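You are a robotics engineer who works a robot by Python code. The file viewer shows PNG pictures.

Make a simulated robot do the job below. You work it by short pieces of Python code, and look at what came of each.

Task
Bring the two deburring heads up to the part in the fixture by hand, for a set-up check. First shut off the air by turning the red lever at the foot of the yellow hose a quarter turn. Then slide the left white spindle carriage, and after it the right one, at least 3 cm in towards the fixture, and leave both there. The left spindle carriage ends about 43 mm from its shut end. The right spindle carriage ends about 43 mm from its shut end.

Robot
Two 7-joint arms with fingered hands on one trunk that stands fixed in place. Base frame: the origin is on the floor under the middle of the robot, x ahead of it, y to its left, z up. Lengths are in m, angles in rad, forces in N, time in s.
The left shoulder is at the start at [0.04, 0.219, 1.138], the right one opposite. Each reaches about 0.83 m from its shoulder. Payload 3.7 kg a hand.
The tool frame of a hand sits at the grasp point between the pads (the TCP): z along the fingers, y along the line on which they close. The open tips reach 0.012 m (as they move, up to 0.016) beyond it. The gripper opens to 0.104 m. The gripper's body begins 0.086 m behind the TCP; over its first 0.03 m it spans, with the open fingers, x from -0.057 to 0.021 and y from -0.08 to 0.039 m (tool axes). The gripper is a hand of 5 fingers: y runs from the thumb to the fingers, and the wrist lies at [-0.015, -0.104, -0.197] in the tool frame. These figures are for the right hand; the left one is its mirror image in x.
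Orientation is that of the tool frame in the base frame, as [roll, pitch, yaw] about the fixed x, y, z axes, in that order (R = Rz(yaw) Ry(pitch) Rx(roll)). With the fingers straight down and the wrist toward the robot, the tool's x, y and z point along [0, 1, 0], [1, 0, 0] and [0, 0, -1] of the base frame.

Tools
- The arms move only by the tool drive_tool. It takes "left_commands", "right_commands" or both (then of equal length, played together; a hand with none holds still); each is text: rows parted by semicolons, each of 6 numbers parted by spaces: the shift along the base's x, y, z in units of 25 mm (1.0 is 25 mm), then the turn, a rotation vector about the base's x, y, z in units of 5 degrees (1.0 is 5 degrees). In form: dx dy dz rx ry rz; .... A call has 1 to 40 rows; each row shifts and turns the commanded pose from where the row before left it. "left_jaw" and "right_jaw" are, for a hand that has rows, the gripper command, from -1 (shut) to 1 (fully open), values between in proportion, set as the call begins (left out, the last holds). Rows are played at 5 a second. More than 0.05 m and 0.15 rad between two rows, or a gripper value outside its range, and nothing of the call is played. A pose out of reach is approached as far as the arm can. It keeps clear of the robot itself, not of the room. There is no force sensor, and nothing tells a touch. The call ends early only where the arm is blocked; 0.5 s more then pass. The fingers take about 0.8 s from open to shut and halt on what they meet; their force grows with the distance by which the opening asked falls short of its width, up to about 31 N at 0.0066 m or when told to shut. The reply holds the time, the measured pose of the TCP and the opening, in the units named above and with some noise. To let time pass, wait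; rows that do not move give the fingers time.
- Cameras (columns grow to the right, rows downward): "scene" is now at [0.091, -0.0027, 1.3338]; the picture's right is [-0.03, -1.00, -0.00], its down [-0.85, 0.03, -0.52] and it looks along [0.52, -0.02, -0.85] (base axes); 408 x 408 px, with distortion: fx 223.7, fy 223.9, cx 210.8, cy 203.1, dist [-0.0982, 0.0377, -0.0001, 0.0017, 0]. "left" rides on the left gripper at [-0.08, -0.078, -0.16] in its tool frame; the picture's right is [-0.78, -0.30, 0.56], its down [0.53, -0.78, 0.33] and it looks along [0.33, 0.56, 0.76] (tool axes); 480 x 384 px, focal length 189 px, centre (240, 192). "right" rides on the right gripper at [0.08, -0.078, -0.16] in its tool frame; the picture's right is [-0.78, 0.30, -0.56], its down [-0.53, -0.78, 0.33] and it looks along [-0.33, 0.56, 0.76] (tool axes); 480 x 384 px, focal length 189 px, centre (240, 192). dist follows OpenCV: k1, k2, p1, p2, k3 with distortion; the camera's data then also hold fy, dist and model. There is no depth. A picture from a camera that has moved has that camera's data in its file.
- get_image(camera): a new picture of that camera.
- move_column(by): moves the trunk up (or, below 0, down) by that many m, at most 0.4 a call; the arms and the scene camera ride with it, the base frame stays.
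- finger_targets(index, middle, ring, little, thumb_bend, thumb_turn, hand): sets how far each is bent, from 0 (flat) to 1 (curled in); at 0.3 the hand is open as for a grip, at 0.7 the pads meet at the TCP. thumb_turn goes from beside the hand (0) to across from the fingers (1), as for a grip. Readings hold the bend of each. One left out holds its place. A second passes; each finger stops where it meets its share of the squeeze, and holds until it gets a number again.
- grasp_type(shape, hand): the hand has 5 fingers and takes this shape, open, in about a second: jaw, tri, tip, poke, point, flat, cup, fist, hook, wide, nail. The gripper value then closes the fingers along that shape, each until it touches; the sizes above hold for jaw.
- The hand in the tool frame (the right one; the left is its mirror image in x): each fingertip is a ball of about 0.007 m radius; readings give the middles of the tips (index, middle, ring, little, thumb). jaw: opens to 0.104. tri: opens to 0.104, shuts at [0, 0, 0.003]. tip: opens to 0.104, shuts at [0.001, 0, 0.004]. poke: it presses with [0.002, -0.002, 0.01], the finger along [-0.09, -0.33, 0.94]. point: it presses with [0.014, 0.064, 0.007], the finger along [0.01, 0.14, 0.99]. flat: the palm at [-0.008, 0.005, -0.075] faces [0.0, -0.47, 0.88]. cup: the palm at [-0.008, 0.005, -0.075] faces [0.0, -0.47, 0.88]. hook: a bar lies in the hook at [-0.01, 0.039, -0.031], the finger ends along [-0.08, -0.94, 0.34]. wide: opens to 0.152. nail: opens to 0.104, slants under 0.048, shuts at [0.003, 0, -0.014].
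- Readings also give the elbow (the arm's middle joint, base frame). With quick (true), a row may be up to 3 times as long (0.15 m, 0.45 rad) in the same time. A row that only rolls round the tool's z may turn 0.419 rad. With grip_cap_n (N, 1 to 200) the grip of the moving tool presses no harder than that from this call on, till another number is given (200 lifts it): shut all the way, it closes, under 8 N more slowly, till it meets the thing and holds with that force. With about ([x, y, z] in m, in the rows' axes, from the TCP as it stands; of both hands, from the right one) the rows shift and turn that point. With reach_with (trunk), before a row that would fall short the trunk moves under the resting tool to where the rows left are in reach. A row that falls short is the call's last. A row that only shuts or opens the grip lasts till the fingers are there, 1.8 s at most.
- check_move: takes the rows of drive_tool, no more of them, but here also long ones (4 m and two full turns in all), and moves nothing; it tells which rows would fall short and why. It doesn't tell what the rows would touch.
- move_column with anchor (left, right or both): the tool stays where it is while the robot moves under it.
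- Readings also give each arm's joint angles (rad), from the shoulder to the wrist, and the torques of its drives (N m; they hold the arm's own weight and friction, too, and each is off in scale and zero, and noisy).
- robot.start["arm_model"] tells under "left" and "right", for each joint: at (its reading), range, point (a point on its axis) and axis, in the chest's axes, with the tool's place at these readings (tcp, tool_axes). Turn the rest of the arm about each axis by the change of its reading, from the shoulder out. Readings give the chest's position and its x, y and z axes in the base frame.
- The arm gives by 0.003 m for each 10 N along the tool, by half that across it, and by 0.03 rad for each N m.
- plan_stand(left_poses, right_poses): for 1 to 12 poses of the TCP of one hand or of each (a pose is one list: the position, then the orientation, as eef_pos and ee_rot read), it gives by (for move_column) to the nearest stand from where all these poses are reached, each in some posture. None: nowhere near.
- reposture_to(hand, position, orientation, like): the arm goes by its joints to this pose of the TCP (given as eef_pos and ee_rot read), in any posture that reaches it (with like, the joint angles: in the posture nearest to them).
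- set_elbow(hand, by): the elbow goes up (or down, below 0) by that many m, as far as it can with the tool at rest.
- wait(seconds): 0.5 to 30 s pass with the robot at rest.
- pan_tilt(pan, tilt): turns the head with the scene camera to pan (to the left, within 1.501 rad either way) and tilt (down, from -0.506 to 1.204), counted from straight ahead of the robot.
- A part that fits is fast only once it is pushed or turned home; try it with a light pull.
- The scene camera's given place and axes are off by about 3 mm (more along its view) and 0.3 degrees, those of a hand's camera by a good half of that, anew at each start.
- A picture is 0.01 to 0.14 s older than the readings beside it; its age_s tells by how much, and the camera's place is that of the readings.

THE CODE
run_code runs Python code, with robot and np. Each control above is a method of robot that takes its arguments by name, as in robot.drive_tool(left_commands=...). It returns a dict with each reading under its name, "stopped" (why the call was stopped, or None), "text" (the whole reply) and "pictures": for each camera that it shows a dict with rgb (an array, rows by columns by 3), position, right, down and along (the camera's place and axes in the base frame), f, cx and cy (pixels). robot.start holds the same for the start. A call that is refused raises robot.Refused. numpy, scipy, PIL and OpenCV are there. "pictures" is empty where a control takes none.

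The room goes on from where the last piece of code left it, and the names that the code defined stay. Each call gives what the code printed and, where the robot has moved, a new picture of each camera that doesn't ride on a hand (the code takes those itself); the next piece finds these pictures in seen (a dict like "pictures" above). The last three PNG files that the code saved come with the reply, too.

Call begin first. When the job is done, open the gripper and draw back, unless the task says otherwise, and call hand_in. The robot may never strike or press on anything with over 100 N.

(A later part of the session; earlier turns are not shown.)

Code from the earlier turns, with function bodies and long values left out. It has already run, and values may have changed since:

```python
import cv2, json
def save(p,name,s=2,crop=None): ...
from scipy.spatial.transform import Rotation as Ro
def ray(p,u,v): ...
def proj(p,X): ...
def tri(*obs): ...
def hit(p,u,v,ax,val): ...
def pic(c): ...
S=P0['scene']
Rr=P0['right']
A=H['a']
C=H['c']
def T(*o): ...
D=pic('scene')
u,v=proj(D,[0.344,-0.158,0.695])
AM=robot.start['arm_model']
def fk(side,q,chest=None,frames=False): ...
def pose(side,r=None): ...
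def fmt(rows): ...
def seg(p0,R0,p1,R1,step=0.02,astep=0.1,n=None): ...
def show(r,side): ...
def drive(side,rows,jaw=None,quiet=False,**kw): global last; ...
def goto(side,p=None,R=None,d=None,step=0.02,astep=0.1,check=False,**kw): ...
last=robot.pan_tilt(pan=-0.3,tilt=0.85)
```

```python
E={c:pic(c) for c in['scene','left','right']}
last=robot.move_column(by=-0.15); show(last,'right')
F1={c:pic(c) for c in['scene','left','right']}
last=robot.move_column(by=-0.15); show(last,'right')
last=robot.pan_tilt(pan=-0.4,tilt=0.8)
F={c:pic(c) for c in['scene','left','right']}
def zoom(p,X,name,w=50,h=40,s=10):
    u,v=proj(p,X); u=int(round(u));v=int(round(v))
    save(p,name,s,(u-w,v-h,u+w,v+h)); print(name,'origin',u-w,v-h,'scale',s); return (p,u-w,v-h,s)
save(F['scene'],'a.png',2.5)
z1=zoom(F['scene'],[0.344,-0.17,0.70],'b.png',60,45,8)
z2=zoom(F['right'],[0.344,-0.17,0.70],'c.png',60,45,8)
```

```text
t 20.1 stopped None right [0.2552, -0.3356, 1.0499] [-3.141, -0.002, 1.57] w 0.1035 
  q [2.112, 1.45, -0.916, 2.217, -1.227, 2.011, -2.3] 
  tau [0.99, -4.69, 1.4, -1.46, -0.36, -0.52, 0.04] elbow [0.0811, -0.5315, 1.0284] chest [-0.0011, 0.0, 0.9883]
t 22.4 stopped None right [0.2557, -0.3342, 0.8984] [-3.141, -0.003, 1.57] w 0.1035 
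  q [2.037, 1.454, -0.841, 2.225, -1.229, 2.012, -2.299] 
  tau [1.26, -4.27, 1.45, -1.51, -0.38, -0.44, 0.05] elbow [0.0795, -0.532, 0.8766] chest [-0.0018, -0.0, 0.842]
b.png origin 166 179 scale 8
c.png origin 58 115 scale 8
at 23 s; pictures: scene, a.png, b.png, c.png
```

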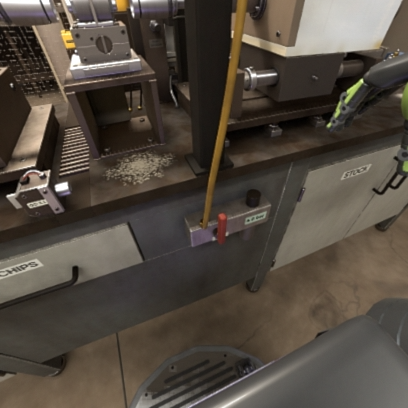

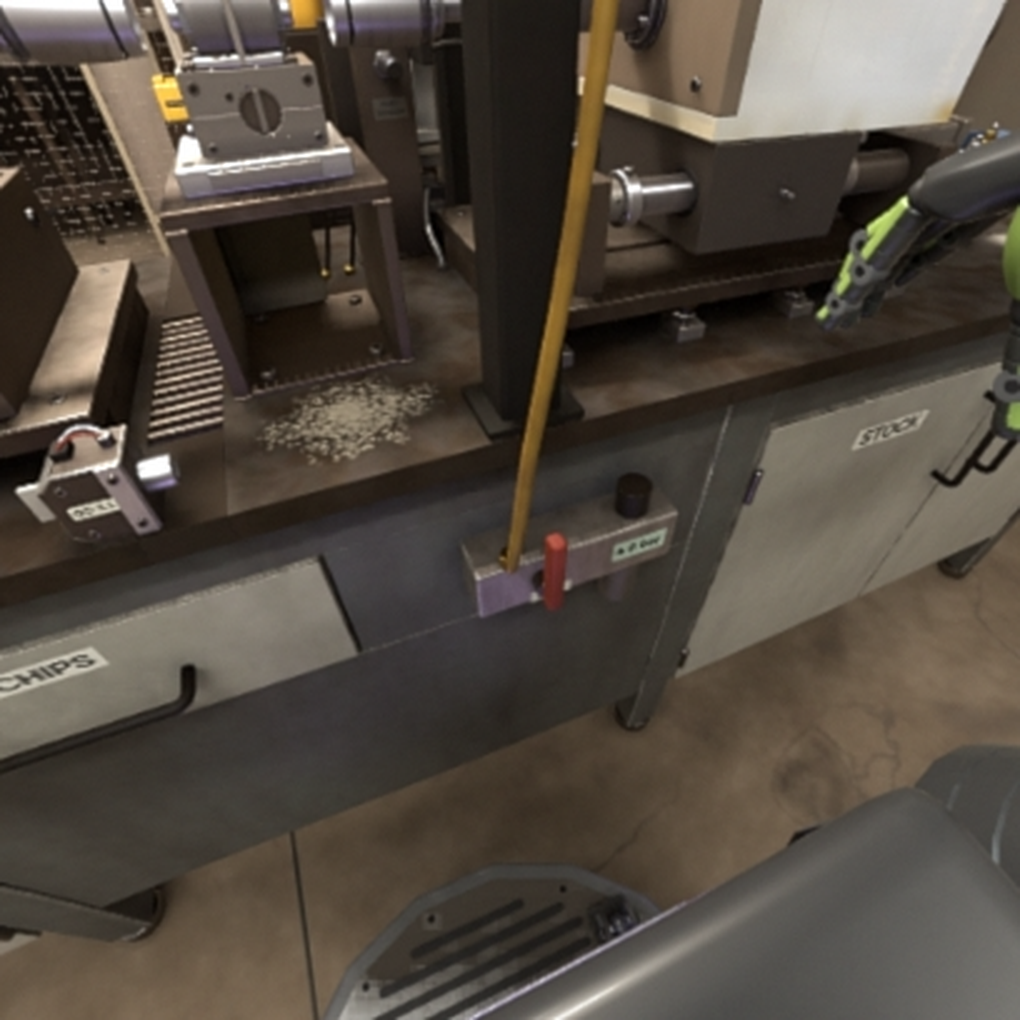

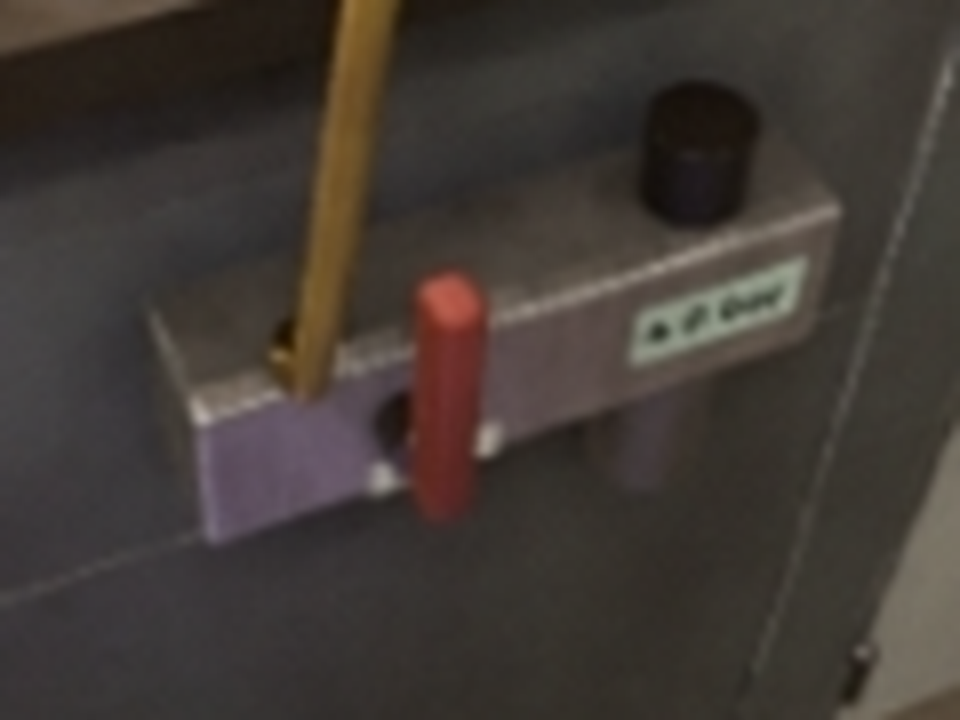

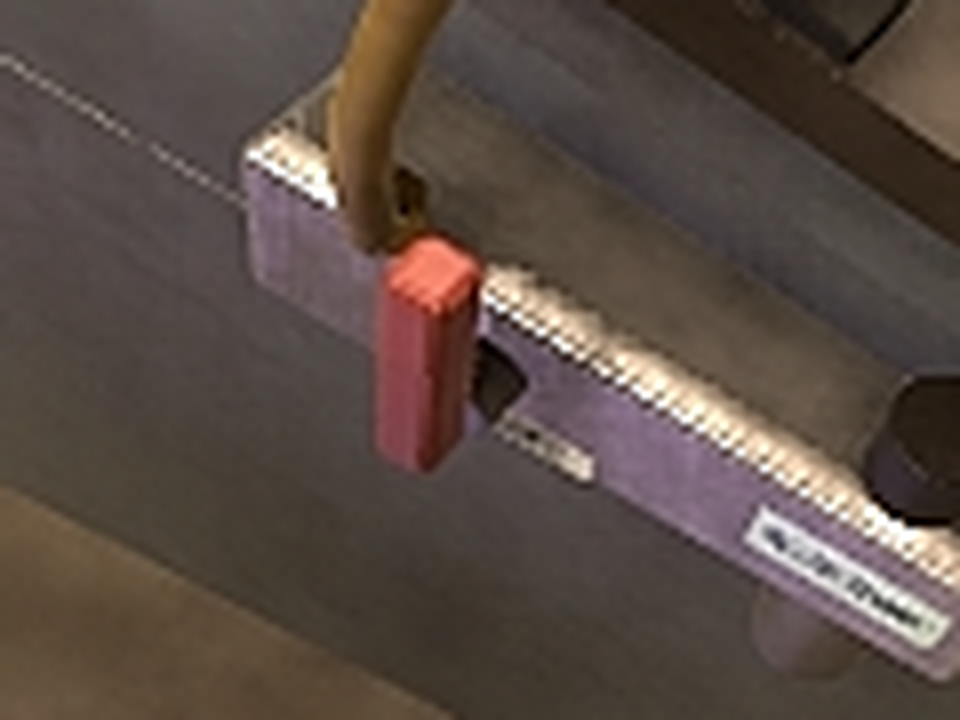

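```python
def Z(z,u,v):
    p,u0,v0,s=z; return (p,u0+(u+.5)/s-.5,v0+(v+.5)/s-.5)
print('top centre',tri(Z(z1,450,297),Z(z2,432,272),(Rr,60+28.5-.5,230+41.7-.5)))
print('bottom front',tri(Z(z1,445,518),Z(z2,398,462)))
print('block top-left-front',tri(Z(z1,203,415),Z(z2,250,158)))
print('block bot-left-front',tri(Z(z1,213,541),Z(z2,255,280)))
print('label tl',tri(Z(z1,636,311),Z(z2,765,508)))
print('label bl',tri(Z(z1,632,366),Z(z2,742,543)))
print('label br',tri(Z(z1,798,313),Z(z2,930,650)))
for x in(0.36,0.365):
    print('tab L',hit(*Z(z1,380,480),0,x),'tab R',hit(*Z(z1,490,440),0,x),hit(*Z(z2,510,428),0,x),hit(*Z(z2,590,472),0,x))
    print('hub',hit(*Z(z1,377,425),0,x),hit(*Z(z2,527,382),0,x))
```

```text
top centre (array([ 0.3412, -0.1582,  0.7337]), [0.0009, 0.0013, 0.0009])
bottom front (array([ 0.3355, -0.1578,  0.6493]), [0.0011, 0.0011])
block top-left-front (array([ 0.3675, -0.1026,  0.6837]), [0.0015, 0.0015])
block bot-left-front (array([ 0.367 , -0.1012,  0.6273]), [0.001, 0.001])
label tl (array([ 0.3663, -0.2309,  0.6684]), [0.0013, 0.0013])
label bl (array([ 0.3636, -0.2304,  0.6475]), [0.0009, 0.0009])
label br (array([ 0.3641, -0.287 ,  0.6461]), [0.0002, 0.0002])
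tab L [ 0.36   -0.1485  0.6415] tab R [ 0.36   -0.1825  0.6424] [ 0.36   -0.1696  0.6417] [ 0.36   -0.1907  0.6432]
hub [ 0.36   -0.1474  0.6675] [ 0.36   -0.1715  0.6704]
tab L [ 0.365  -0.1507  0.6338] tab R [ 0.365  -0.1854  0.6346] [ 0.365  -0.1672  0.6302] [ 0.365  -0.1889  0.6318]
hub [ 0.365  -0.1496  0.6603] [ 0.365  -0.1692  0.6598]
at 23 s; pictures: none, as the robot has not moved
```

```python
from scipy.optimize import least_squares
def ik(side,p,R,cz,q0,w=0.003):
    rng=np.array(AM[side]['range']); lo=rng[:,0]+0.03; hi=rng[:,1]-0.03
    q0=np.clip(q0,lo+1e-4,hi-1e-4)
    def f(q):
        t,Rt,pts=fk(side,q,[0,0,cz])
        return np.r_[t-p,0.3*(Ro.from_matrix(Rt)*R.inv()).as_rotvec(),w*(q-q0)]
    s=least_squares(f,q0,bounds=(lo,hi))
    e=f(s.x); return s.x,np.linalg.norm(e[:3]),np.linalg.norm(e[3:6])/0.3
def RM(y,z):
    z=np.array(z,float);z/=np.linalg.norm(z);y=np.array(y,float);y=y-z*(y@z);y/=np.linalg.norm(y)
    return Ro.from_matrix(np.c_[np.cross(y,z),y,z])
hub=np.array([0.338,-0.159,0.660])
qn=np.array(last['right_joint angles'])
np.set_printoptions(precision=3,suppress=True,linewidth=150)
for tilt in(0,20,35):
  for cz in(0.9,1.0,1.1):
    R0=RM([0,-1,0],[np.cos(np.radians(tilt)),0,-np.sin(np.radians(tilt))])
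    print('tilt',tilt,'cz',cz)
    q=np.array([0.3,0.6,-0.5,1.8,0,0.5,0])
    for a in(0,45,90):
        Rx=Ro.from_rotvec([np.radians(a),0,0])
        p=hub+Rx.apply([0,0,0.055]);R=Rx*R0
        q,e1,e2=ik('right',p,R,cz,q)
        pts=fk('right',q,[0,0,cz])[2]
        print('  ',a,q,round(e1,4),round(e2,3),'elb',pts[3],'wr',pts[5])
```

```text
tilt 0 cz 0.9
   0 [-0.731 -0.333 -0.549  2.328  1.136  0.795 -0.231] 0.0001 0.0 elb [-0.147 -0.105  0.668] wr [ 0.141 -0.054  0.7  ]
   45 [-0.663 -0.361 -0.477  2.483  1.927  0.893 -0.266] 0.0232 0.054 elb [-0.128 -0.098  0.658] wr [ 0.154 -0.092  0.739]
   90 [-0.552  0.126 -0.223  2.483  2.832  0.96   0.312] 0.0547 0.082 elb [-0.11  -0.254  0.622] wr [ 0.163 -0.184  0.703]
tilt 0 cz 1.0
   0 [-0.69  -0.287 -0.387  2.025  0.996  0.857  0.172] 0.0 0.0 elb [-0.139 -0.122  0.756] wr [ 0.141 -0.054  0.7  ]
   45 [-0.697 -0.147 -0.359  2.323  1.978  0.834  0.041] 0.0001 0.0 elb [-0.148 -0.165  0.749] wr [ 0.141 -0.113  0.762]
   90 [-0.662  0.268 -0.225  2.403  2.832  0.843  0.475] 0.0001 0.0 elb [-0.135 -0.298  0.746] wr [ 0.141 -0.199  0.765]
tilt 0 cz 1.1
   0 [-0.563 -0.244 -0.294  1.644  0.902  0.992  0.483] 0.0 0.0 elb [-0.109 -0.137  0.831] wr [ 0.141 -0.054  0.7  ]
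   45 [-0.656 -0.149 -0.25   1.978  1.751  0.666  0.437] 0.0001 0.0 elb [-0.137 -0.167  0.841] wr [ 0.141 -0.113  0.762]
   90 [-0.624  0.265 -0.262  2.047  2.642  0.556  0.706] 0.0 0.0 elb [-0.125 -0.297  0.84 ] wr [ 0.141 -0.199  0.765]
tilt 20 cz 0.9
   0 [-0.532 -0.259 -0.728  2.478  1.566  1.193 -0.974] 0.0001 0.0 elb [-0.102 -0.125  0.632] wr [ 0.148 -0.054  0.768]
   45 [-0.413 -0.323 -0.419  2.483  2.254  1.243 -0.699] 0.0663 0.12 elb [-0.064 -0.11   0.62 ] wr [ 0.192 -0.105  0.763]
   90 [-0.341  1.383 -0.539  2.483  2.832  0.652  1.365] 0.0434 0.077 elb [ 0.031 -0.528  0.83 ] wr [ 0.17  -0.294  0.72 ]
tilt 20 cz 1.0
   0 [-0.688 -0.295 -0.495  2.231  1.475  0.928 -0.562] 0.0001 0.0 elb [-0.139 -0.117  0.757] wr [ 0.148 -0.054  0.768]
   45 [-0.626 -0.039 -0.268  2.483  2.542  1.05  -0.517] 0.0077 0.012 elb [-0.131 -0.201  0.733] wr [ 0.15  -0.158  0.802]
   90 [-0.508  1.046 -0.478  2.379  2.832  0.674  1.046] 0.0002 0.001 elb [-0.027 -0.488  0.846] wr [ 0.147 -0.267  0.764]
tilt 20 cz 1.1
   0 [-0.669 -0.371 -0.277  1.906  1.237  0.773 -0.138] 0.0 0.0 elb [-0.128 -0.099  0.858] wr [ 0.148 -0.054  0.768]
   45 [-0.641  0.07  -0.257  2.191  2.45   0.824 -0.215] 0.0001 0.0 elb [-0.135 -0.236  0.835] wr [ 0.148 -0.162  0.811]
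   90 [-0.544  0.721 -0.411  2.028  2.832  0.388  0.79 ] 0.0001 0.0 elb [-0.072 -0.422  0.883] wr [ 0.147 -0.267  0.764]
tilt 35 cz 0.9
   0 [-0.345 -0.371 -0.752  2.483  1.642  1.479 -1.366] 0.0068 0.017 elb [-0.046 -0.091  0.622] wr [ 0.173 -0.046  0.812]
   45 [ 0.094 -0.371 -0.101  2.483  2.579  1.891 -1.239] 0.0808 0.115 elb [ 0.086 -0.102  0.609] wr [ 0.259 -0.163  0.838]
   90 [-0.347 -0.371 -0.241  2.483  2.832  1.386 -0.541] 0.1117 0.406 elb [-0.043 -0.099  0.618] wr [ 0.21  -0.135  0.762]
tilt 35 cz 1.0
   0 [-0.533 -0.245 -0.586  2.327  1.746  1.267 -1.012] 0.0001 0.0 elb [-0.102 -0.131  0.729] wr [ 0.168 -0.054  0.816]
   45 [-0.46   0.056 -0.204  2.483  2.832  1.324 -0.737] 0.0297 0.036 elb [-0.084 -0.232  0.708] wr [ 0.183 -0.181  0.818]
   90 [-0.399  1.306 -0.575  2.301  2.832  0.372  1.151] 0.0001 0.001 elb [ 0.017 -0.522  0.908] wr [ 0.168 -0.315  0.764]
tilt 35 cz 1.1
   0 [-0.613 -0.316 -0.377  2.041  1.661  0.977 -0.698] 0.0001 0.0 elb [-0.118 -0.113  0.845] wr [ 0.168 -0.054  0.816]
   45 [-0.533  0.341 -0.299  2.292  2.832  1.092 -0.379] 0.0003 0.001 elb [-0.098 -0.319  0.832] wr [ 0.168 -0.195  0.844]
   90 [-0.376  1.002 -0.614  1.962  2.832  0.184  0.924] 0.0001 0.0 elb [-0.013 -0.48   0.927] wr [ 0.168 -0.315  0.765]
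at 23 s; pictures: none, as the robot has not moved
```

```python
print('hose bend',tri(Z(z1,310,385),Z(z2,372,232)))
print('fitting',tri(Z(z1,288,345),Z(z2,405,195)))
def hose_pts(p,box):
    im=p['rgb'].astype(int); hsv=cv2.cvtColor(p['rgb'],cv2.COLOR_RGB2HSV)
    m=(hsv[...,0]>12)&(hsv[...,0]<26)&(hsv[...,1]>125)&(hsv[...,2]>60)
    out=[]
    for v in range(box[1],box[3]):
        us=np.nonzero(m[v,box[0]:box[2]])[0]
        if len(us)>1: out.append((us.mean()+box[0],v))
    return np.array(out)
h1=hose_pts(F['scene'],(195,0,260,222)); h2=hose_pts(F['right'],(90,0,260,143))
for u,v in h1[::-12]:
    best=min(((tri((F['scene'],u,v),(F['right'],a,b))) for a,b in h2),key=lambda t:t[1][0])
    print(u.round(1),v,best)
for tilt in(0,25):
  for cz in(0.9,1.0,1.1):
    R0=RM([0,1,0],[np.cos(np.radians(tilt)),0,-np.sin(np.radians(tilt))])
    print('tilt',tilt,'cz',cz)
    q=np.array([0.3,0.9,-0.5,1.9,-1,1,-1.])
    for a in(90,45,0):
        Rx=Ro.from_rotvec([np.radians(a),0,0])
        p=hub+Rx.apply([0,0,0.055]);R=Rx*R0
        q,e1,e2=ik('right',p,R,cz,q)
        pts=fk('right',q,[0,0,cz])[2]
        print('  ',a,q,round(e1,4),round(e2,3),'elb',pts[3],'wr',pts[5])
```

```text
hose bend (array([ 0.365, -0.131,  0.686]), [0.0004, 0.0004])
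fitting (array([ 0.378, -0.13 ,  0.688]), [0.0012, 0.0012])
205.0 221.0 (array([ 0.364, -0.132,  0.706]), [0.0002, 0.0002])
207.5 209.0 (array([ 0.374, -0.141,  0.731]), [0.0017, 0.0017])
209.0 197.0 (array([ 0.358, -0.139,  0.776]), [0.0005, 0.0005])
211.0 185.0 (array([ 0.361, -0.144,  0.8  ]), [0.0004, 0.0004])
213.0 173.0 (array([ 0.372, -0.153,  0.816]), [0.0002, 0.0002])
215.5 161.0 (array([ 0.372, -0.156,  0.84 ]), [0.0005, 0.0005])
217.5 149.0 (array([ 0.369, -0.158,  0.865]), [0.0008, 0.0008])
220.0 137.0 (array([ 0.376, -0.165,  0.88 ]), [0.0002, 0.0002])
223.0 125.0 (array([ 0.374, -0.169,  0.9  ]), [0.0001, 0.0001])
225.0 113.0 (array([ 0.369, -0.169,  0.92 ]), [0.0005, 0.0005])
227.5 101.0 (array([ 0.366, -0.17 ,  0.938]), [0.0001, 0.0001])
229.5 89.0 (array([ 0.368, -0.173,  0.953]), [0.0003, 0.0003])
231.5 77.0 (array([ 0.369, -0.177,  0.964]), [0.0038, 0.0038])
233.0 65.0 (array([ 0.364, -0.179,  0.973]), [0.01, 0.01])
235.0 53.0 (array([ 0.358, -0.18 ,  0.982]), [0.0156, 0.0156])
236.5 41.0 (array([ 0.352, -0.181,  0.991]), [0.0209, 0.0209])
238.0 29.0 (array([ 0.346, -0.181,  0.998]), [0.0257, 0.0257])
239.5 17.0 (array([ 0.339, -0.182,  1.006]), [0.0301, 0.0301])
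241.5 5.0 (array([ 0.333, -0.182,  1.012]), [0.0339, 0.0339])
tilt 0 cz 0.9
   90 [-0.643  0.279 -0.17   2.014  0.397  0.922 -0.339] 0.0 0.0 elb [-0.129 -0.303  0.644] wr [ 0.141 -0.229  0.555]
   45 [-0.743  0.506 -0.021  2.282  0.09   0.556 -0.608] 0.0 0.0 elb [-0.135 -0.372  0.683] wr [ 0.141 -0.282  0.635]
   0 [-0.674  0.791 -0.099  2.483 -0.231  0.029 -0.829] 0.0214 0.05 elb [-0.086 -0.443  0.713] wr [ 0.153 -0.273  0.702]
tilt 0 cz 1.0
   90 [-0.503  0.251 -0.242  1.585  0.349  1.205 -0.255] 0.0 0.0 elb [-0.093 -0.293  0.721] wr [ 0.141 -0.229  0.555]
   45 [-0.64   0.427 -0.127  1.913  0.001  0.827 -0.612] 0.0 0.0 elb [-0.119 -0.348  0.756] wr [ 0.141 -0.282  0.635]
   0 [-0.689  0.636 -0.195  2.276 -0.347  0.179 -0.895] 0.0 0.0 elb [-0.11  -0.404  0.789] wr [ 0.141 -0.264  0.73 ]
tilt 0 cz 1.1
   90 [-0.285  0.117 -0.187  0.998  0.205  1.521 -0.093] 0.0001 0.0 elb [-0.031 -0.252  0.792] wr [ 0.141 -0.229  0.556]
   45 [-0.485  0.263 -0.108  1.464 -0.179  1.117 -0.537] 0.0 0.0 elb [-0.087 -0.299  0.82 ] wr [ 0.141 -0.282  0.635]
   0 [-0.624  0.381 -0.16   1.902 -0.615  0.501 -0.8  ] 0.0 0.0 elb [-0.118 -0.334  0.849] wr [ 0.141 -0.264  0.73 ]
tilt 25 cz 0.9
   90 [-0.561  0.699 -0.25   1.935  0.459  1.031 -0.018] 0.0 0.0 elb [-0.076 -0.419  0.682] wr [ 0.166 -0.311  0.555]
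   45 [-0.836  0.947  0.144  2.353  0.241  0.423 -0.234] 0.0 0.0 elb [-0.084 -0.478  0.763] wr [ 0.166 -0.34   0.693]
   0 [-0.319  1.377 -0.225  2.483  0.16  -0.192 -0.365] 0.0549 0.114 elb [ 0.036 -0.529  0.833] wr [ 0.217 -0.305  0.773]
tilt 25 cz 1.0
   90 [-0.397  0.562 -0.378  1.508  0.329  1.275  0.072] 0.0 0.0 elb [-0.05  -0.381  0.742] wr [ 0.166 -0.311  0.555]
   45 [-0.653  0.821 -0.136  2.039  0.068  0.624 -0.247] 0.0 0.0 elb [-0.078 -0.449  0.815] wr [ 0.166 -0.34   0.693]
   0 [-0.456  1.053 -0.371  2.483 -0.07  -0.349 -0.572] 0.003 0.006 elb [-0.017 -0.491  0.846] wr [ 0.167 -0.265  0.809]
tilt 25 cz 1.1
   90 [-0.182  0.323 -0.327  0.894  0.108  1.598  0.223] 0.0001 0.0 elb [ 0.002 -0.313  0.8  ] wr [ 0.166 -0.311  0.556]
   45 [-0.507  0.563 -0.174  1.649 -0.25   0.871 -0.107] 0.0001 0.0 elb [-0.075 -0.385  0.855] wr [ 0.166 -0.34   0.693]
   0 [-0.439  0.882 -0.506  2.177 -0.415 -0.133 -0.417] 0.0001 0.0 elb [-0.035 -0.457  0.904] wr [ 0.166 -0.264  0.812]
at 23 s; pictures: none, as the robot has not moved
```

```python
last=robot.move_column(by=0.19); show(last,'right')
p0,R0=pose('right')
Rf=RM([0,0,1],[1,0,0])
Rmid=RM([1,0,1],[1,0,-1])
rows=seg(p0,R0,[0.24,-0.36,0.85],R0,0.03)+seg(np.array([0.24,-0.36,0.85]),R0,[0.27,-0.33,0.70],Rf,0.03,0.1)
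print(len(rows))
r=robot.check_move(right_commands=fmt(rows)); print(r['text']); print(r.keys())
last=robot.pan_tilt(pan=-1.4,tilt=0.9); save(pic('scene'),'a.png',2)
```

```text
t 26.6 stopped None right [0.2553, -0.3351, 1.0866] [-3.141, -0.002, 1.57] w 0.1035 
  q [2.091, 1.452, -0.895, 2.218, -1.227, 2.011, -2.302] 
  tau [1.74, -5.71, 1.81, -2.1, -0.32, -0.29, 0.13] elbow [0.084, -0.5323, 1.0671] chest [-0.0005, -0.0002, 1.0282]
24
right hand would fall short: row 4, 5, 6, 7, 8, 9, 10, 11, 12, 13, 14, 15, 16, 17, 18, 19, 20, 21, 22, 23, 24 (row 4: joint 4 at its end (1 is at the shoulder); short by 0.007 m and 0.0 rad; another posture of the arm reaches the last pose; with reach_with the robot looks for a place from which the rows are in reach)
right fingertips at the last pose, as now bent (base frame): [[0.276, -0.324, 0.757], [0.277, -0.341, 0.758], [0.273, -0.358, 0.758], [0.254, -0.373, 0.756], [0.275, -0.33, 0.64]]
dict_keys(['stopped', 'text', 'right hand would fall short', 'right fingertips at the last pose, as now bent (base frame)', 'pictures'])
at 28 s; pictures: scene, a.png
```

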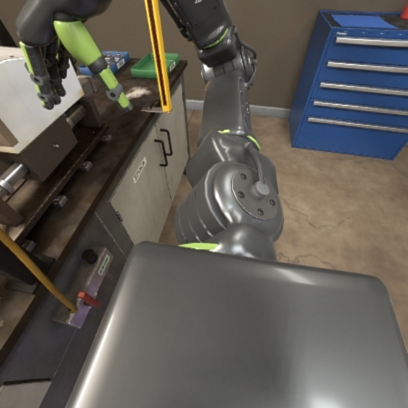

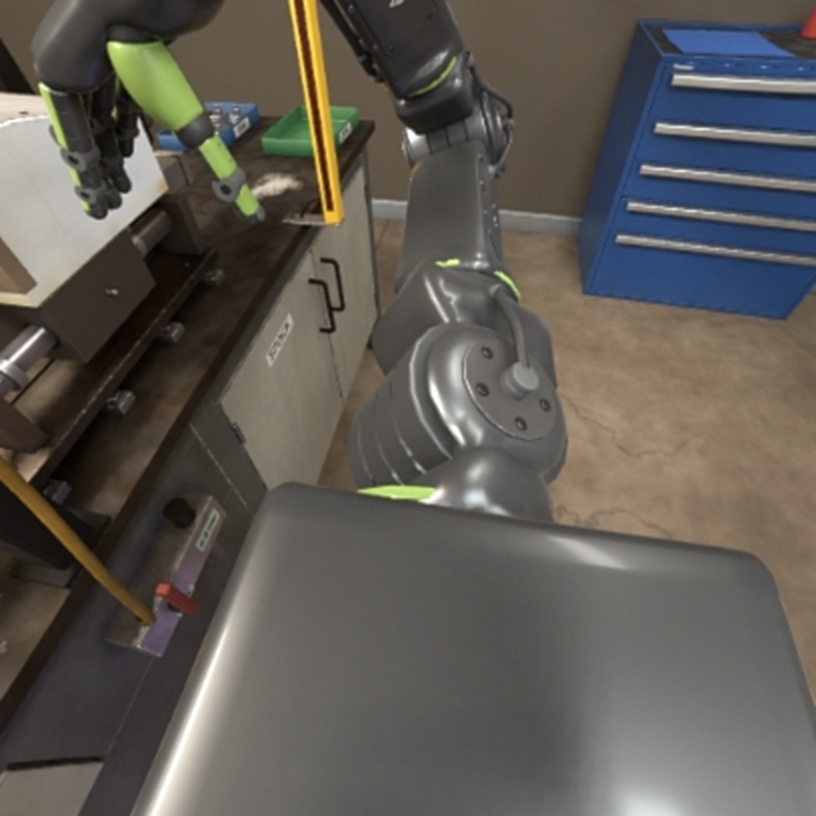

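```python
def path(side,wps,step=0.025,astep=0.1):
    p,R=pose(side); rows=[]
    for p1,R1 in wps:
        p1=np.array(p1,float); R1=R1 if R1 is not None else R
        rows+=seg(p,R,p1,R1,step,astep); p,R=p1,R1
    return rows
def chk(side,rows):
    print(len(rows),robot.check_move(**{side+'_commands':fmt(rows)})['text'])
Rq=RM([1,0,0.4],[0.4,0,-1])
rows=path('right',[([0.26,-0.47,1.02],None),([0.26,-0.49,0.85],Rmid),([0.27,-0.42,0.72],Rf),([0.27,-0.30,0.68],Rf)])
chk('right',rows)
```

```text
29 right hand would fall short: row 9, 10, 11, 12, 13, 14, 15, 16, 17, 18, 19, 20, 21, 22, 23, 25, 26, 27, 28, 29 (row 9: joint 7 at its end (1 is at the shoulder); short by 0.008 m and 0.035 rad; another posture of the arm reaches the last pose; with reach_with the robot looks for a place from which the rows are in reach)
right fingertips at the last pose, as now bent (base frame): [[0.275, -0.294, 0.738], [0.276, -0.311, 0.739], [0.272, -0.328, 0.739], [0.253, -0.343, 0.737], [0.274, -0.301, 0.621]]
at 28 s; pictures: scene
```

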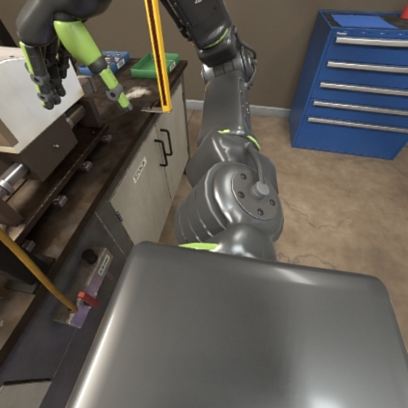

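```python
def hand_pts(side,t,Rt):
    s=1 if side=='right' else -1
    loc=np.array([[x*s,y,z] for x in(-0.058,0.024) for y in(-0.068,0.074) for z in(-0.129,0.011)]+[[0.1*s,-0.09,-0.16]])
    return t+loc@Rt.T
def simj(side,qa,qb,cz,n=10):
    for s in np.linspace(0,1,n+1):
        q=np.array(qa)*(1-s)+np.array(qb)*s
        t,Rt,pts=fk(side,q,[0,0,cz]);hp=hand_pts(side,t,Rt)
        print(round(s,2),'tcp',t,'z',Rt[:,2],'y',Rt[:,1],'maxx %.3f'%hp[:,0].max(),'elb',pts[3],'wr',pts[5])
cz=1.028
qn=np.array(last['right_joint angles'])
qt,e1,e2=ik('right',np.array([0.25,-0.36,0.68]),Rf,cz,np.array([-0.6,0.6,-0.2,1.9,0.3,0.8,-0.3]))
print(qt,e1,e2)
simj('right',qn,qt,cz)
```

```text
[-0.718  0.488 -0.058  1.47   0.492  1.478 -0.003] 3.8655804513617524e-05 0.00012619286270479423
0.0 tcp [ 0.254 -0.334  1.088] z [ 0.001  0.    -1.   ] y [ 1.    -0.     0.001] maxx 0.328 elb [ 0.078 -0.532  1.066] wr [ 0.15  -0.349  1.285]
0.1 tcp [ 0.26  -0.283  1.059] z [-0.301  0.234 -0.924] y [ 0.953  0.031 -0.303] maxx 0.370 elb [ 0.114 -0.525  1.062] wr [ 0.219 -0.347  1.27 ]
0.2 tcp [ 0.257 -0.237  1.04 ] z [-0.584  0.437 -0.684] y [ 0.784  0.088 -0.614] maxx 0.396 elb [ 0.148 -0.516  1.039] wr [ 0.288 -0.346  1.233]
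0.3 tcp [ 0.255 -0.2    1.032] z [-0.755  0.583 -0.299] y [ 0.477  0.177 -0.861] maxx 0.399 elb [ 0.173 -0.505  1.001] wr [ 0.348 -0.346  1.175]
0.4 tcp [ 0.263 -0.178  1.03 ] z [-0.741  0.654  0.153] y [ 0.06   0.292 -0.955] maxx 0.443 elb [ 0.182 -0.491  0.951] wr [ 0.393 -0.348  1.096]
0.5 tcp [ 0.284 -0.172  1.024] z [-0.521  0.644  0.56 ] y [-0.382  0.411 -0.828] maxx 0.478 elb [ 0.17  -0.475  0.896] wr [ 0.415 -0.351  1.   ]
0.6 tcp [ 0.315 -0.183  1.   ] z [-0.143  0.564  0.813] y [-0.723  0.501 -0.475] maxx 0.471 elb [ 0.138 -0.457  0.844] wr [ 0.409 -0.356  0.894]
0.7 tcp [ 0.345 -0.21   0.95 ] z [0.293 0.436 0.851] y [-0.851  0.524  0.025] maxx 0.418 elb [ 0.086 -0.437  0.803] wr [ 0.369 -0.362  0.787]
0.8 tcp [ 0.355 -0.252  0.872] z [0.676 0.286 0.679] y [-0.721  0.449  0.528] maxx 0.415 elb [ 0.019 -0.415  0.78 ] wr [ 0.294 -0.368  0.69 ]
0.9 tcp [ 0.327 -0.303  0.775] z [0.921 0.137 0.365] y [-0.389  0.268  0.881] maxx 0.365 elb [-0.056 -0.391  0.779] wr [ 0.187 -0.372  0.616]
1.0 tcp [ 0.25 -0.36  0.68] z [ 1. -0. -0.] y [0. 0. 1.] maxx 0.261 elb [-0.131 -0.366  0.804] wr [ 0.053 -0.375  0.576]
at 28 s; pictures: none, as the robot has not moved
```

```python
def plan_joint(side,qa,qb,cz,N=8,xmax=0.315,extra=None,init=None):
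    sg=-1 if side=='right' else 1
    rng=np.array(AM[side]['range']); lo=rng[:,0]+0.08; hi=rng[:,1]-0.08
    qa=np.array(qa);qb=np.array(qb)
    Q0=np.clip(np.linspace(qa,qb,N+2)[1:-1] if init is None else init,lo+1e-3,hi-1e-3)
    def pen(q):
        t,Rt,pts=fk(side,q,[0,0,cz]);hp=hand_pts(side,t,Rt)
        r=[np.maximum(hp[:,0]-xmax,0),np.maximum(pts[3:,0]+0.07-xmax,0),
           np.maximum(0.25-sg*hp[:,1],0),np.maximum(0.32-sg*pts[3:,1],0),
           np.maximum(sg*hp[:,1]-0.70,0),np.maximum(sg*pts[3:,1]-0.66,0)]
        return np.concatenate(r)
    def f(x):
        Q=np.vstack([qa,x.reshape(N,7),qb])
        r=[np.diff(Q,axis=0).ravel()]
        for i in range(1,N+1): r.append(40*pen(Q[i]))
        return np.concatenate(r)
    s=least_squares(f,Q0.ravel(),bounds=(np.tile(lo,N),np.tile(hi,N)),max_nfev=25)
    return np.vstack([qa,s.x.reshape(N,7),qb])
import time;t0=time.time()
Q=plan_joint('right',qn,qt,cz,N=6)
print(time.time()-t0)
for i,q in enumerate(Q):
    t,Rt,pts=fk('right',q,[0,0,cz]);hp=hand_pts('right',t,Rt)
    print(i,q,'tcp',t,'z',Rt[:,2],'maxx %.3f'%hp[:,0].max(),'elb',pts[3],'wr',pts[5])
    if i<len(Q)-1:
        t,Rt,pts=fk('right',(q+Q[i+1])/2,[0,0,cz]);print('     mid maxx %.3f'%hand_pts('right',t,Rt)[:,0].max())
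```

```text
0.5522809028625488
0 [ 2.091  1.452 -0.895  2.218 -1.227  2.012 -2.302] tcp [ 0.254 -0.334  1.088] z [ 0.001  0.    -1.   ] maxx 0.328 elb [ 0.078 -0.532  1.066] wr [ 0.15  -0.349  1.285]
     mid maxx 0.325
1 [ 1.705  1.544 -0.555  2.059 -0.775  1.927 -1.949] tcp [ 0.204 -0.293  1.108] z [-0.291  0.53  -0.796] maxx 0.315 elb [ 0.055 -0.535  1.048] wr [ 0.16  -0.412  1.293]
     mid maxx 0.313
2 [ 1.257  1.593 -0.275  1.874 -0.365  1.905 -1.596] tcp [ 0.175 -0.285  1.16 ] z [-0.526  0.799 -0.29 ] maxx 0.304 elb [ 0.042 -0.536  1.048] wr [ 0.202 -0.469  1.285]
     mid maxx 0.288
3 [ 0.806  1.597  0.01   1.748  0.072  1.912 -1.256] tcp [ 0.158 -0.301  1.225] z [-0.6    0.76   0.251] maxx 0.316 elb [ 0.046 -0.536  1.049] wr [ 0.246 -0.503  1.262]
     mid maxx 0.417
4 [-0.321  1.128 -0.349  1.92   0.43   1.923 -0.866] tcp [ 0.247 -0.297  0.96 ] z [0.447 0.213 0.869] maxx 0.316 elb [ 0.011 -0.502  0.888] wr [ 0.246 -0.387  0.755]
     mid maxx 0.318
5 [-0.475  0.9   -0.285  1.829  0.432  1.819 -0.57 ] tcp [ 0.257 -0.293  0.89 ] z [0.69  0.194 0.698] maxx 0.315 elb [-0.037 -0.464  0.841] wr [ 0.196 -0.37   0.689]
     mid maxx 0.320
6 [-0.597  0.695 -0.171  1.652  0.462  1.649 -0.287] tcp [ 0.277 -0.32   0.795] z [0.914 0.12  0.387] maxx 0.317 elb [-0.083 -0.419  0.814] wr [ 0.14  -0.378  0.628]
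     mid maxx 0.298
7 [-0.718  0.488 -0.058  1.47   0.492  1.478 -0.003] tcp [ 0.25 -0.36  0.68] z [ 1. -0. -0.] maxx 0.261 elb [-0.131 -0.366  0.804] wr [ 0.053 -0.375  0.576]
at 28 s; pictures: none, as the robot has not moved
```

```python
BOX={'table':([0.375,-1.3,0],[1.0,1.3,0.80]),'handles':([0.35,-0.9,0.45],[0.4,-0.55,0.76]),'drawer':([0.345,0.1,0.62],[0.4,0.35,0.75]),
'valve':([0.33,-0.30,0.58],[0.42,-0.10,0.735]),
'post':([0.41,-0.215,0.8],[0.48,-0.135,2.2]),'hose':([0.355,-0.20,0.7],[0.385,-0.125,1.16]),'hose2':([0.37,-0.25,1.16],[0.41,-0.18,1.8]),
'baseR':([0.45,-0.70,0.8],[0.72,-0.2,0.87]),'baseL':([0.45,0.13,0.8],[0.72,0.64,0.87]),
'carR':([0.48,-0.63,0.85],[0.70,-0.34,1.12]),'carL':([0.48,0.275,0.85],[0.70,0.56,1.12]),
'curtR':([0.30,-0.83,0.79],[0.36,-0.77,2]),'curtL':([0.30,0.70,0.79],[0.36,0.77,2]),'clamp':([0.39,0.07,0.8],[0.45,0.17,0.87])}
def spheres(side,q,cz):
    t,Rt,pts=fk(side,q,[0,0,cz]); s=1 if side=='right' else -1
    loc=np.array([[-0.015,-0.068,-0.15,0.045],[-0.015,-0.03,-0.11,0.042],[-0.017,0.01,-0.085,0.04],[0,0.05,-0.05,0.022],[-0.035,0.05,-0.05,0.022],[0,0.06,0,0.014],[-0.035,0.06,-0.005,0.018],[0,-0.06,0,0.012],[0,-0.05,-0.04,0.018],[0.085,-0.085,-0.172,0.03]])
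    loc[:,0]*=s
    C=[np.c_[t+loc[:,:3]@Rt.T,loc[:,3]]]
    arm=[np.r_[pts[3]*(1-a)+pts[5]*a,0.06] for a in(0,0.33,0.66,1)]
    return np.vstack(C+[np.array(arm)])
def bd(C,b):
    lo,hi=np.array(b[0]),np.array(b[1]); d=np.maximum(lo-C[:,:3],C[:,:3]-hi)
    return np.linalg.norm(np.maximum(d,0),axis=1)+np.minimum(d.max(1),0)-C[:,3]
def clear(side,q,cz,skip=()):
    C=spheres(side,q,cz); ds={k:bd(C,b).min() for k,b in BOX.items() if k not in skip}
    k=min(ds,key=ds.get); return k,round(ds[k],3)
def plan_joint(side,qa,qb,cz,N=6,m=0.045,init=None,skip=(),nfev=40):
    rng=np.array(AM[side]['range']); lo=rng[:,0]+0.08; hi=rng[:,1]-0.08
    qa=np.array(qa);qb=np.array(qb)
    Q0=np.clip(np.linspace(qa,qb,N+2)[1:-1] if init is None else init,lo+1e-3,hi-1e-3)
    torso=([-0.15,-0.24,0.3],[0.14,0.24,cz+0.35])
    bx=[b for k,b in BOX.items() if k not in skip]
    LO=np.array([b[0] for b in bx]+[torso[0]])[:,None];HI=np.array([b[1] for b in bx]+[torso[1]])[:,None]
    mm=np.r_[[m]*len(bx),0.0][:,None]
    def pen(q):
        C=spheres(side,q,cz); d=np.maximum(LO-C[None,:,:3],C[None,:,:3]-HI)
        d=np.linalg.norm(np.maximum(d,0),axis=2)+np.minimum(d.max(2),0)-C[None,:,3]
        return np.maximum(mm-d,0).max(0)
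    def f(x):
        Q=np.vstack([qa,x.reshape(N,7),qb]); dq=np.diff(Q,axis=0)
        r=[dq.ravel(),(dq**2).sum(1)]
        for i in range(N+1):
            for a in(0,0.33,0.66): r.append(60*pen(Q[i]*(1-a)+Q[i+1]*a))
        return np.concatenate(r)
    s=least_squares(f,Q0.ravel(),bounds=(np.tile(lo,N),np.tile(hi,N)),max_nfev=nfev)
    return np.vstack([qa,s.x.reshape(N,7),qb])
def report(side,Q,cz,skip=()):
    for i,q in enumerate(Q):
        t,Rt,pts=fk(side,q,[0,0,cz])
        c=min((clear(side,q*(1-a)+Q[min(i+1,len(Q)-1)]*a,cz,skip) for a in np.linspace(0,1,10)),key=lambda x:x[1])
        print(i,q,'tcp',t,'z',Rt[:,2],'elb',pts[3],'wr',pts[5],c)
t0=time.time()
Q=plan_joint('right',qn,qt,cz,N=6,init=Q[1:-1]);print(time.time()-t0)
report('right',Q,cz)
```

```text
6.018438816070557
0 [ 2.091  1.452 -0.895  2.218 -1.227  2.012 -2.302] tcp [ 0.254 -0.334  1.088] z [ 0.001  0.    -1.   ] elb [ 0.078 -0.532  1.066] wr [ 0.15  -0.349  1.285] ('hose2', np.float64(0.077))
1 [ 1.602  1.522 -0.807  2.107 -0.837  1.927 -1.998] tcp [ 0.224 -0.291  1.033] z [-0.545  0.44  -0.714] elb [ 0.068 -0.535  1.044] wr [ 0.244 -0.393  1.231] ('hose2', np.float64(0.045))
2 [ 1.107  1.549 -0.724  2.019 -0.447  1.917 -1.689] tcp [ 0.195 -0.266  1.029] z [-0.746  0.664 -0.049] elb [ 0.063 -0.535  1.033] wr [ 0.313 -0.423  1.137] ('hose2', np.float64(0.053))
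3 [ 0.601  1.501 -0.651  1.979 -0.062  1.906 -1.376] tcp [ 0.203 -0.254  1.037] z [-0.469  0.647  0.601] elb [ 0.071 -0.534  1.01 ] wr [ 0.343 -0.425  1.002] ('table', np.float64(0.04))
4 [ 0.055  1.434 -0.611  2.059  0.24   1.876 -1.044] tcp [ 0.212 -0.246  1.005] z [0.123 0.537 0.835] elb [ 0.058 -0.531  0.975] wr [ 0.284 -0.392  0.852] ('table', np.float64(0.042))
5 [-0.322  1.148 -0.447  1.955  0.36   1.796 -0.694] tcp [ 0.246 -0.252  0.932] z [0.541 0.427 0.725] elb [ 0.012 -0.504  0.892] wr [ 0.228 -0.372  0.744] ('table', np.float64(0.041))
6 [-0.558  0.844 -0.194  1.667  0.464  1.668 -0.377] tcp [ 0.29  -0.324  0.82 ] z [0.879 0.202 0.433] elb [-0.058 -0.453  0.837] wr [ 0.167 -0.41   0.654] ('valve', np.float64(0.039))
7 [-0.718  0.488 -0.058  1.47   0.492  1.478 -0.003] tcp [ 0.25 -0.36  0.68] z [ 1. -0. -0.] elb [-0.131 -0.366  0.804] wr [ 0.053 -0.375  0.576] ('valve', np.float64(0.086))
at 28 s; pictures: none, as the robot has not moved
```

```python
def goq(side,q):
    global last
    cz=last['chest position'][2]
    t,Rt,pts=fk(side,q,[0,0,cz])
    last=robot.reposture_to(hand=side,position=[float(x) for x in t],orientation=[float(x) for x in Ro.from_matrix(Rt).as_euler('xyz')],like=[float(x) for x in q])
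    qq=np.array(last[side+'_joint angles'])
    print('t',last['time_s'],last['stopped'],'pos',last[side+'_eef_pos'],'dq',qq-q,'cz',last['chest position'][2])
    return np.abs(qq-q).max()
last=robot.pan_tilt(pan=-0.9,tilt=0.7)
for q in Q[1:3]:
    if goq('right',q)>0.2 or last['stopped']: break
```

```text
t 31.7 None pos [0.2237, -0.2919, 1.0334] dq [ 0.246  0.009 -0.245  0.003  0.008 -0.009 -0.002] cz 1.0283
at 32 s; pictures: scene
```

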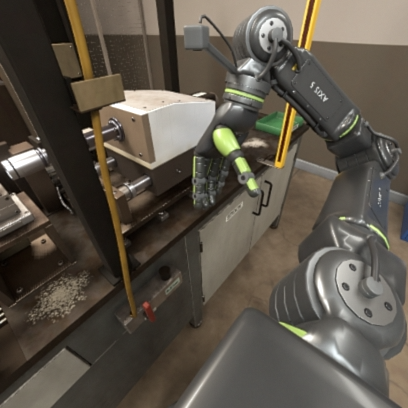

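```python
def segclear(side,q,skip=()):
    qa=np.array(last[side+'_joint angles']);cz=last['chest position'][2]
    return min((clear(side,qa*(1-a)+q*a,cz,skip) for a in np.linspace(0,1,15)),key=lambda x:x[1])
def runQ(side,Q,skip=(),minc=0.025):
    for q in Q:
        c=segclear(side,q,skip);print(c)
        if c[1]<minc: print('too close');return False
        if goq(side,q)>0.5 or last['stopped']: return False
    return True
runQ('right',Q[2:5])
```

```text
('hose2', np.float64(0.045))
t 33.7 None pos [0.1958, -0.2669, 1.0286] dq [ 0.497  0.008 -0.498  0.006  0.004 -0.006 -0.007] cz 1.0283
('hose2', np.float64(0.051))
Traceback (most recent call last):
  File "code17", line 11, in <module>
    runQ('right',Q[2:5])
    ~~~~^^^^^^^^^^^^^^^^
  File "code17", line 9, in runQ
    if goq(side,q)>0.5 or last['stopped']: return False
       ~~~^^^^^^^^
  File "code16", line 6, in goq
    last=robot.reposture_to(hand=side,position=[float(x) for x in t],orientation=[float(x) for x in Ro.from_matrix(Rt).as_euler('xyz')],like=[float(x) for x in q])
Refused: it found no way there; nothing moved
at 34 s; pictures: scene
```

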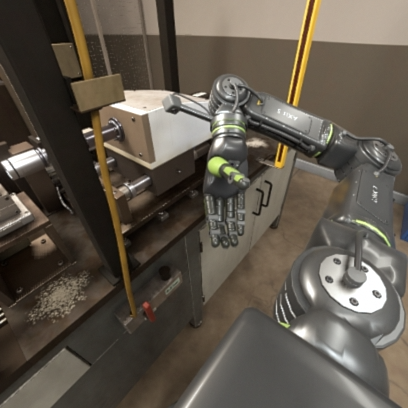

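```python
last=robot.wait(seconds=0.5);show(last,'right')
def qpose(side,q):
    t,Rt,pts=fk(side,q,[0,0,last['chest position'][2]]);return t,Ro.from_matrix(Rt)
for k in(4,5,6,8):
    rows=path('right',[qpose('right',q) for q in Q[3:k]],0.04,0.14)
    chk('right',rows)
```

```text
t 34.2 stopped None right [0.1957, -0.2668, 1.0285] [-1.626, -0.231, 0.856] w 0.1039 
  q [1.604, 1.557, -1.222, 2.025, -0.445, 1.911, -1.698] 
  tau [3.01, -0.55, 4.1, 0.05, 0.95, -0.03, 0.0] elbow [0.0626, -0.5361, 1.0384] chest [-0.0003, -0.0003, 1.0283]
6 every row is in reach
right fingertips at the last pose, as now bent (base frame): [[0.173, -0.228, 0.994], [0.16, -0.239, 0.998], [0.15, -0.254, 0.999], [0.15, -0.277, 0.992], [0.234, -0.271, 1.085]]
13 every row is in reach
right fingertips at the last pose, as now bent (base frame): [[0.157, -0.223, 1.004], [0.152, -0.236, 1.014], [0.147, -0.252, 1.021], [0.143, -0.274, 1.013], [0.268, -0.26, 1.01]]
17 every row is in reach
right fingertips at the last pose, as now bent (base frame): [[0.198, -0.233, 0.962], [0.198, -0.247, 0.971], [0.197, -0.263, 0.976], [0.189, -0.285, 0.969], [0.295, -0.264, 0.905]]
26 every row is in reach
right fingertips at the last pose, as now bent (base frame): [[0.252, -0.354, 0.739], [0.253, -0.371, 0.74], [0.249, -0.388, 0.74], [0.23, -0.403, 0.739], [0.251, -0.36, 0.623]]
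at 34 s; pictures: scene
```

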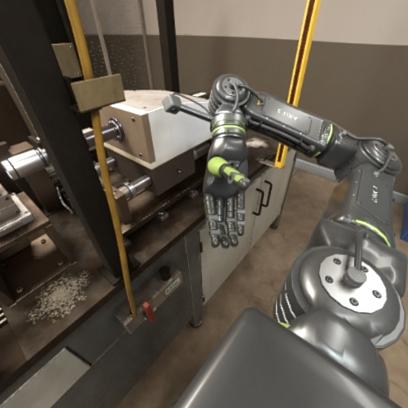

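```python
for q in Q[3:6]:
    drive('right',path('right',[qpose('right',q)],0.025,0.1))
    print(clear('right',np.array(last['right_joint angles']),last['chest position'][2]))
    if last['stopped']:break
```

```text
t 36.5 stopped None right [0.2035, -0.2525, 1.0391] [-0.899, 0.214, 0.794] w 0.1039 
  q [1.33, 1.529, -1.417, 1.99, -0.042, 1.897, -1.426] 
  tau [4.2, 3.79, 4.25, 1.06, 1.15, 0.25, 0.01] elbow [0.0746, -0.5341, 1.0247] chest [-0.0002, -0.0003, 1.0283]
('carR', np.float64(0.064))
t 38.7 stopped None right [0.2104, -0.2467, 1.0045] [-0.039, 0.579, 1.276] w 0.1039 
  q [1.018, 1.492, -1.648, 2.065, 0.26, 1.908, -1.176] 
  tau [2.55, 6.43, 3.14, 3.19, 0.96, 0.45, 0.13] elbow [0.0757, -0.5325, 1.0026] chest [-0.0003, -0.0003, 1.0283]
('table', np.float64(0.046))
t 40.3 stopped None right [0.2457, -0.2518, 0.932] [0.598, 0.499, 1.632] w 0.1039 
  q [0.885, 1.337, -1.915, 1.962, 0.487, 1.974, -1.114] 
  tau [2.47, 7.48, 2.34, 3.72, 0.48, 0.49, 0.11] elbow [0.1084, -0.524, 0.9637] chest [-0.0006, 0.0, 1.0275]
('valve', np.float64(0.066))
at 40 s; pictures: scene
```

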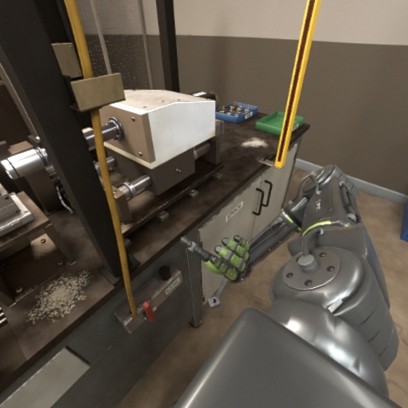

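```python
drive('right',path('right',[([0.27,-0.33,0.82],qpose('right',Q[6])[1]),([0.25,-0.36,0.68],Rf)],0.025,0.1))
print(clear('right',np.array(last['right_joint angles']),last['chest position'][2]))
G=pic('right');save(G,'a.png',2)
```

```text
t 43.4 stopped None right [0.2485, -0.3598, 0.6803] [1.573, -0.003, 1.571] w 0.1039 
  q [-0.45, 0.937, -0.836, 1.484, 1.021, 1.841, -0.389] 
  tau [-2.78, 8.98, 0.06, 3.45, -0.06, 0.77, 0.1] elbow [-0.0349, -0.4658, 0.8399] chest [-0.0015, -0.0005, 1.0277]
('valve', np.float64(0.087))
at 43 s; pictures: scene, a.png
```

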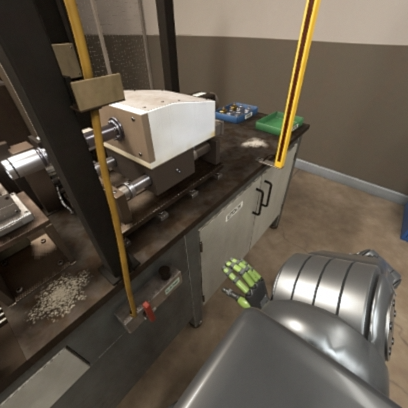

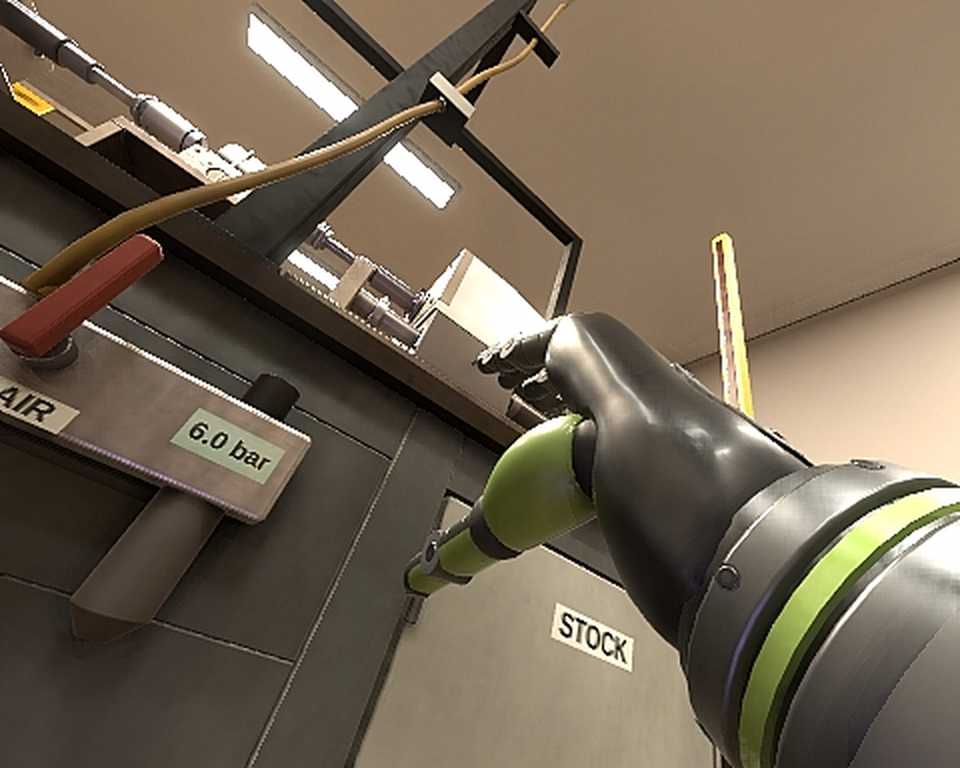

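```python
rows=path('right',[([0.265,-0.25,0.68],Rf)]);chk('right',rows)
drive('right',rows)
G1=pic('right');save(G1,'a.png',2)
R45=Ro.from_rotvec([-np.pi/4,0,0])*Rf; RA=Ro.from_rotvec([-np.pi/2,0,0])*Rf
rows=path('right',[([0.28,-0.20,0.70],R45),([0.29,-0.158,0.71],RA)]);chk('right',rows)
```

```text
5 every row is in reach
right fingertips at the last pose, as now bent (base frame): [[0.269, -0.244, 0.738], [0.27, -0.261, 0.739], [0.266, -0.278, 0.739], [0.247, -0.293, 0.737], [0.268, -0.25, 0.621]]
t 45.3 stopped None right [0.2663, -0.2496, 0.6789] [1.571, 0.0, 1.573] w 0.1039 
  q [-0.428, 0.717, -0.819, 1.587, 0.845, 1.653, -0.595] 
  tau [-2.58, 5.84, 0.12, 4.41, -0.35, 0.87, 0.11] elbow [-0.0517, -0.4168, 0.7974] chest [-0.0008, -0.0002, 1.0284]
16 every row is in reach
right fingertips at the last pose, as now bent (base frame): [[0.292, -0.101, 0.705], [0.293, -0.1, 0.722], [0.289, -0.1, 0.739], [0.27, -0.102, 0.754], [0.291, -0.218, 0.71]]
at 45 s; pictures: scene, a.png
```

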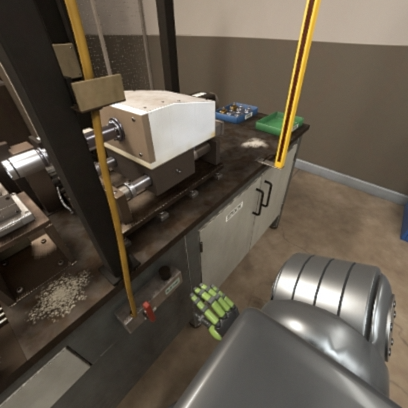

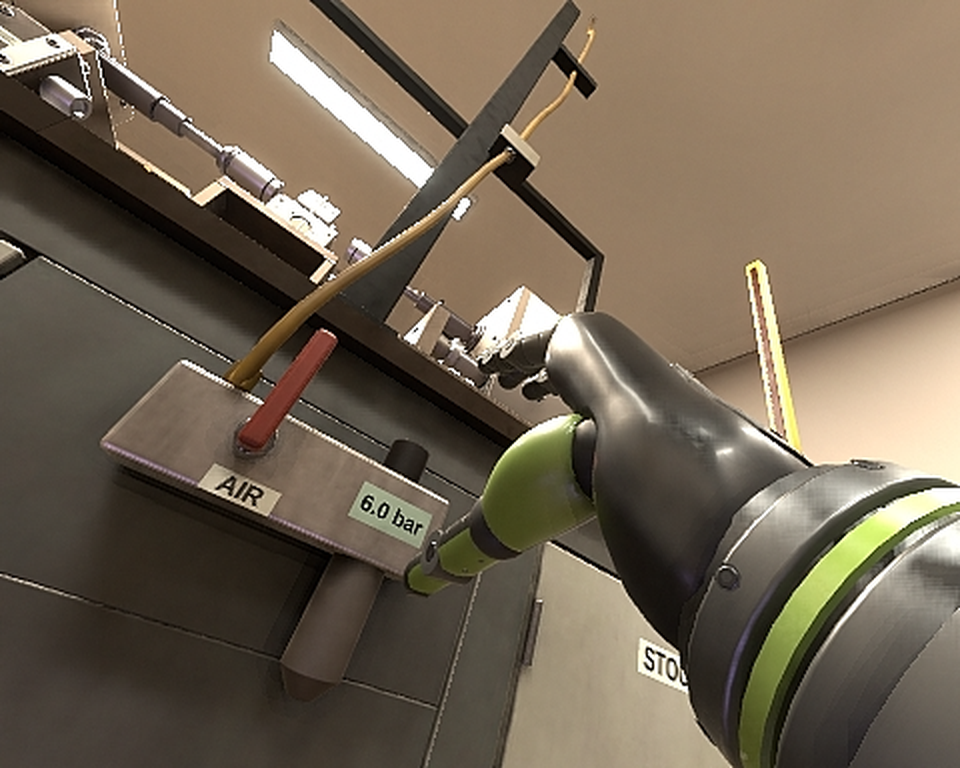

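```python
drive('right',rows)
last=robot.grasp_type(shape='tri',hand='right');print(last['right_fingertips'],last['right_bend'])
G2=pic('right');save(G2,'a.png',2)
g1=zoom(G1,[0.344,-0.159,0.69],'b.png',50,45,10)
g2=zoom(G2,[0.344,-0.159,0.69],'c.png',50,45,10)
last=robot.pan_tilt(pan=-0.5,tilt=1.0)
```

```text
t 49.0 stopped None right [0.2885, -0.1587, 0.7107] [-0.254, 1.566, -0.254] w 0.1039 
  q [-0.684, 0.906, -0.513, 2.203, 0.787, 0.478, -2.066] 
  tau [-3.59, 5.81, 0.81, 7.0, 0.06, 1.14, 0.13] elbow [-0.0736, -0.4631, 0.8603] chest [0.0001, 0.0002, 1.0294]
[[0.0083, 0.0579, 0.0029], [-0.0091, 0.0595, 0.0046], [-0.0249, -0.0066, -0.0517], [-0.0362, -0.0091, -0.0555], [0.0002, -0.0595, 0.0021]] [0.31, 0.3, 0.93, 0.92, 0.3, 0.97]
b.png origin 94 151 scale 10
c.png origin 146 181 scale 10
at 51 s; pictures: scene, a.png, b.png, c.png
```

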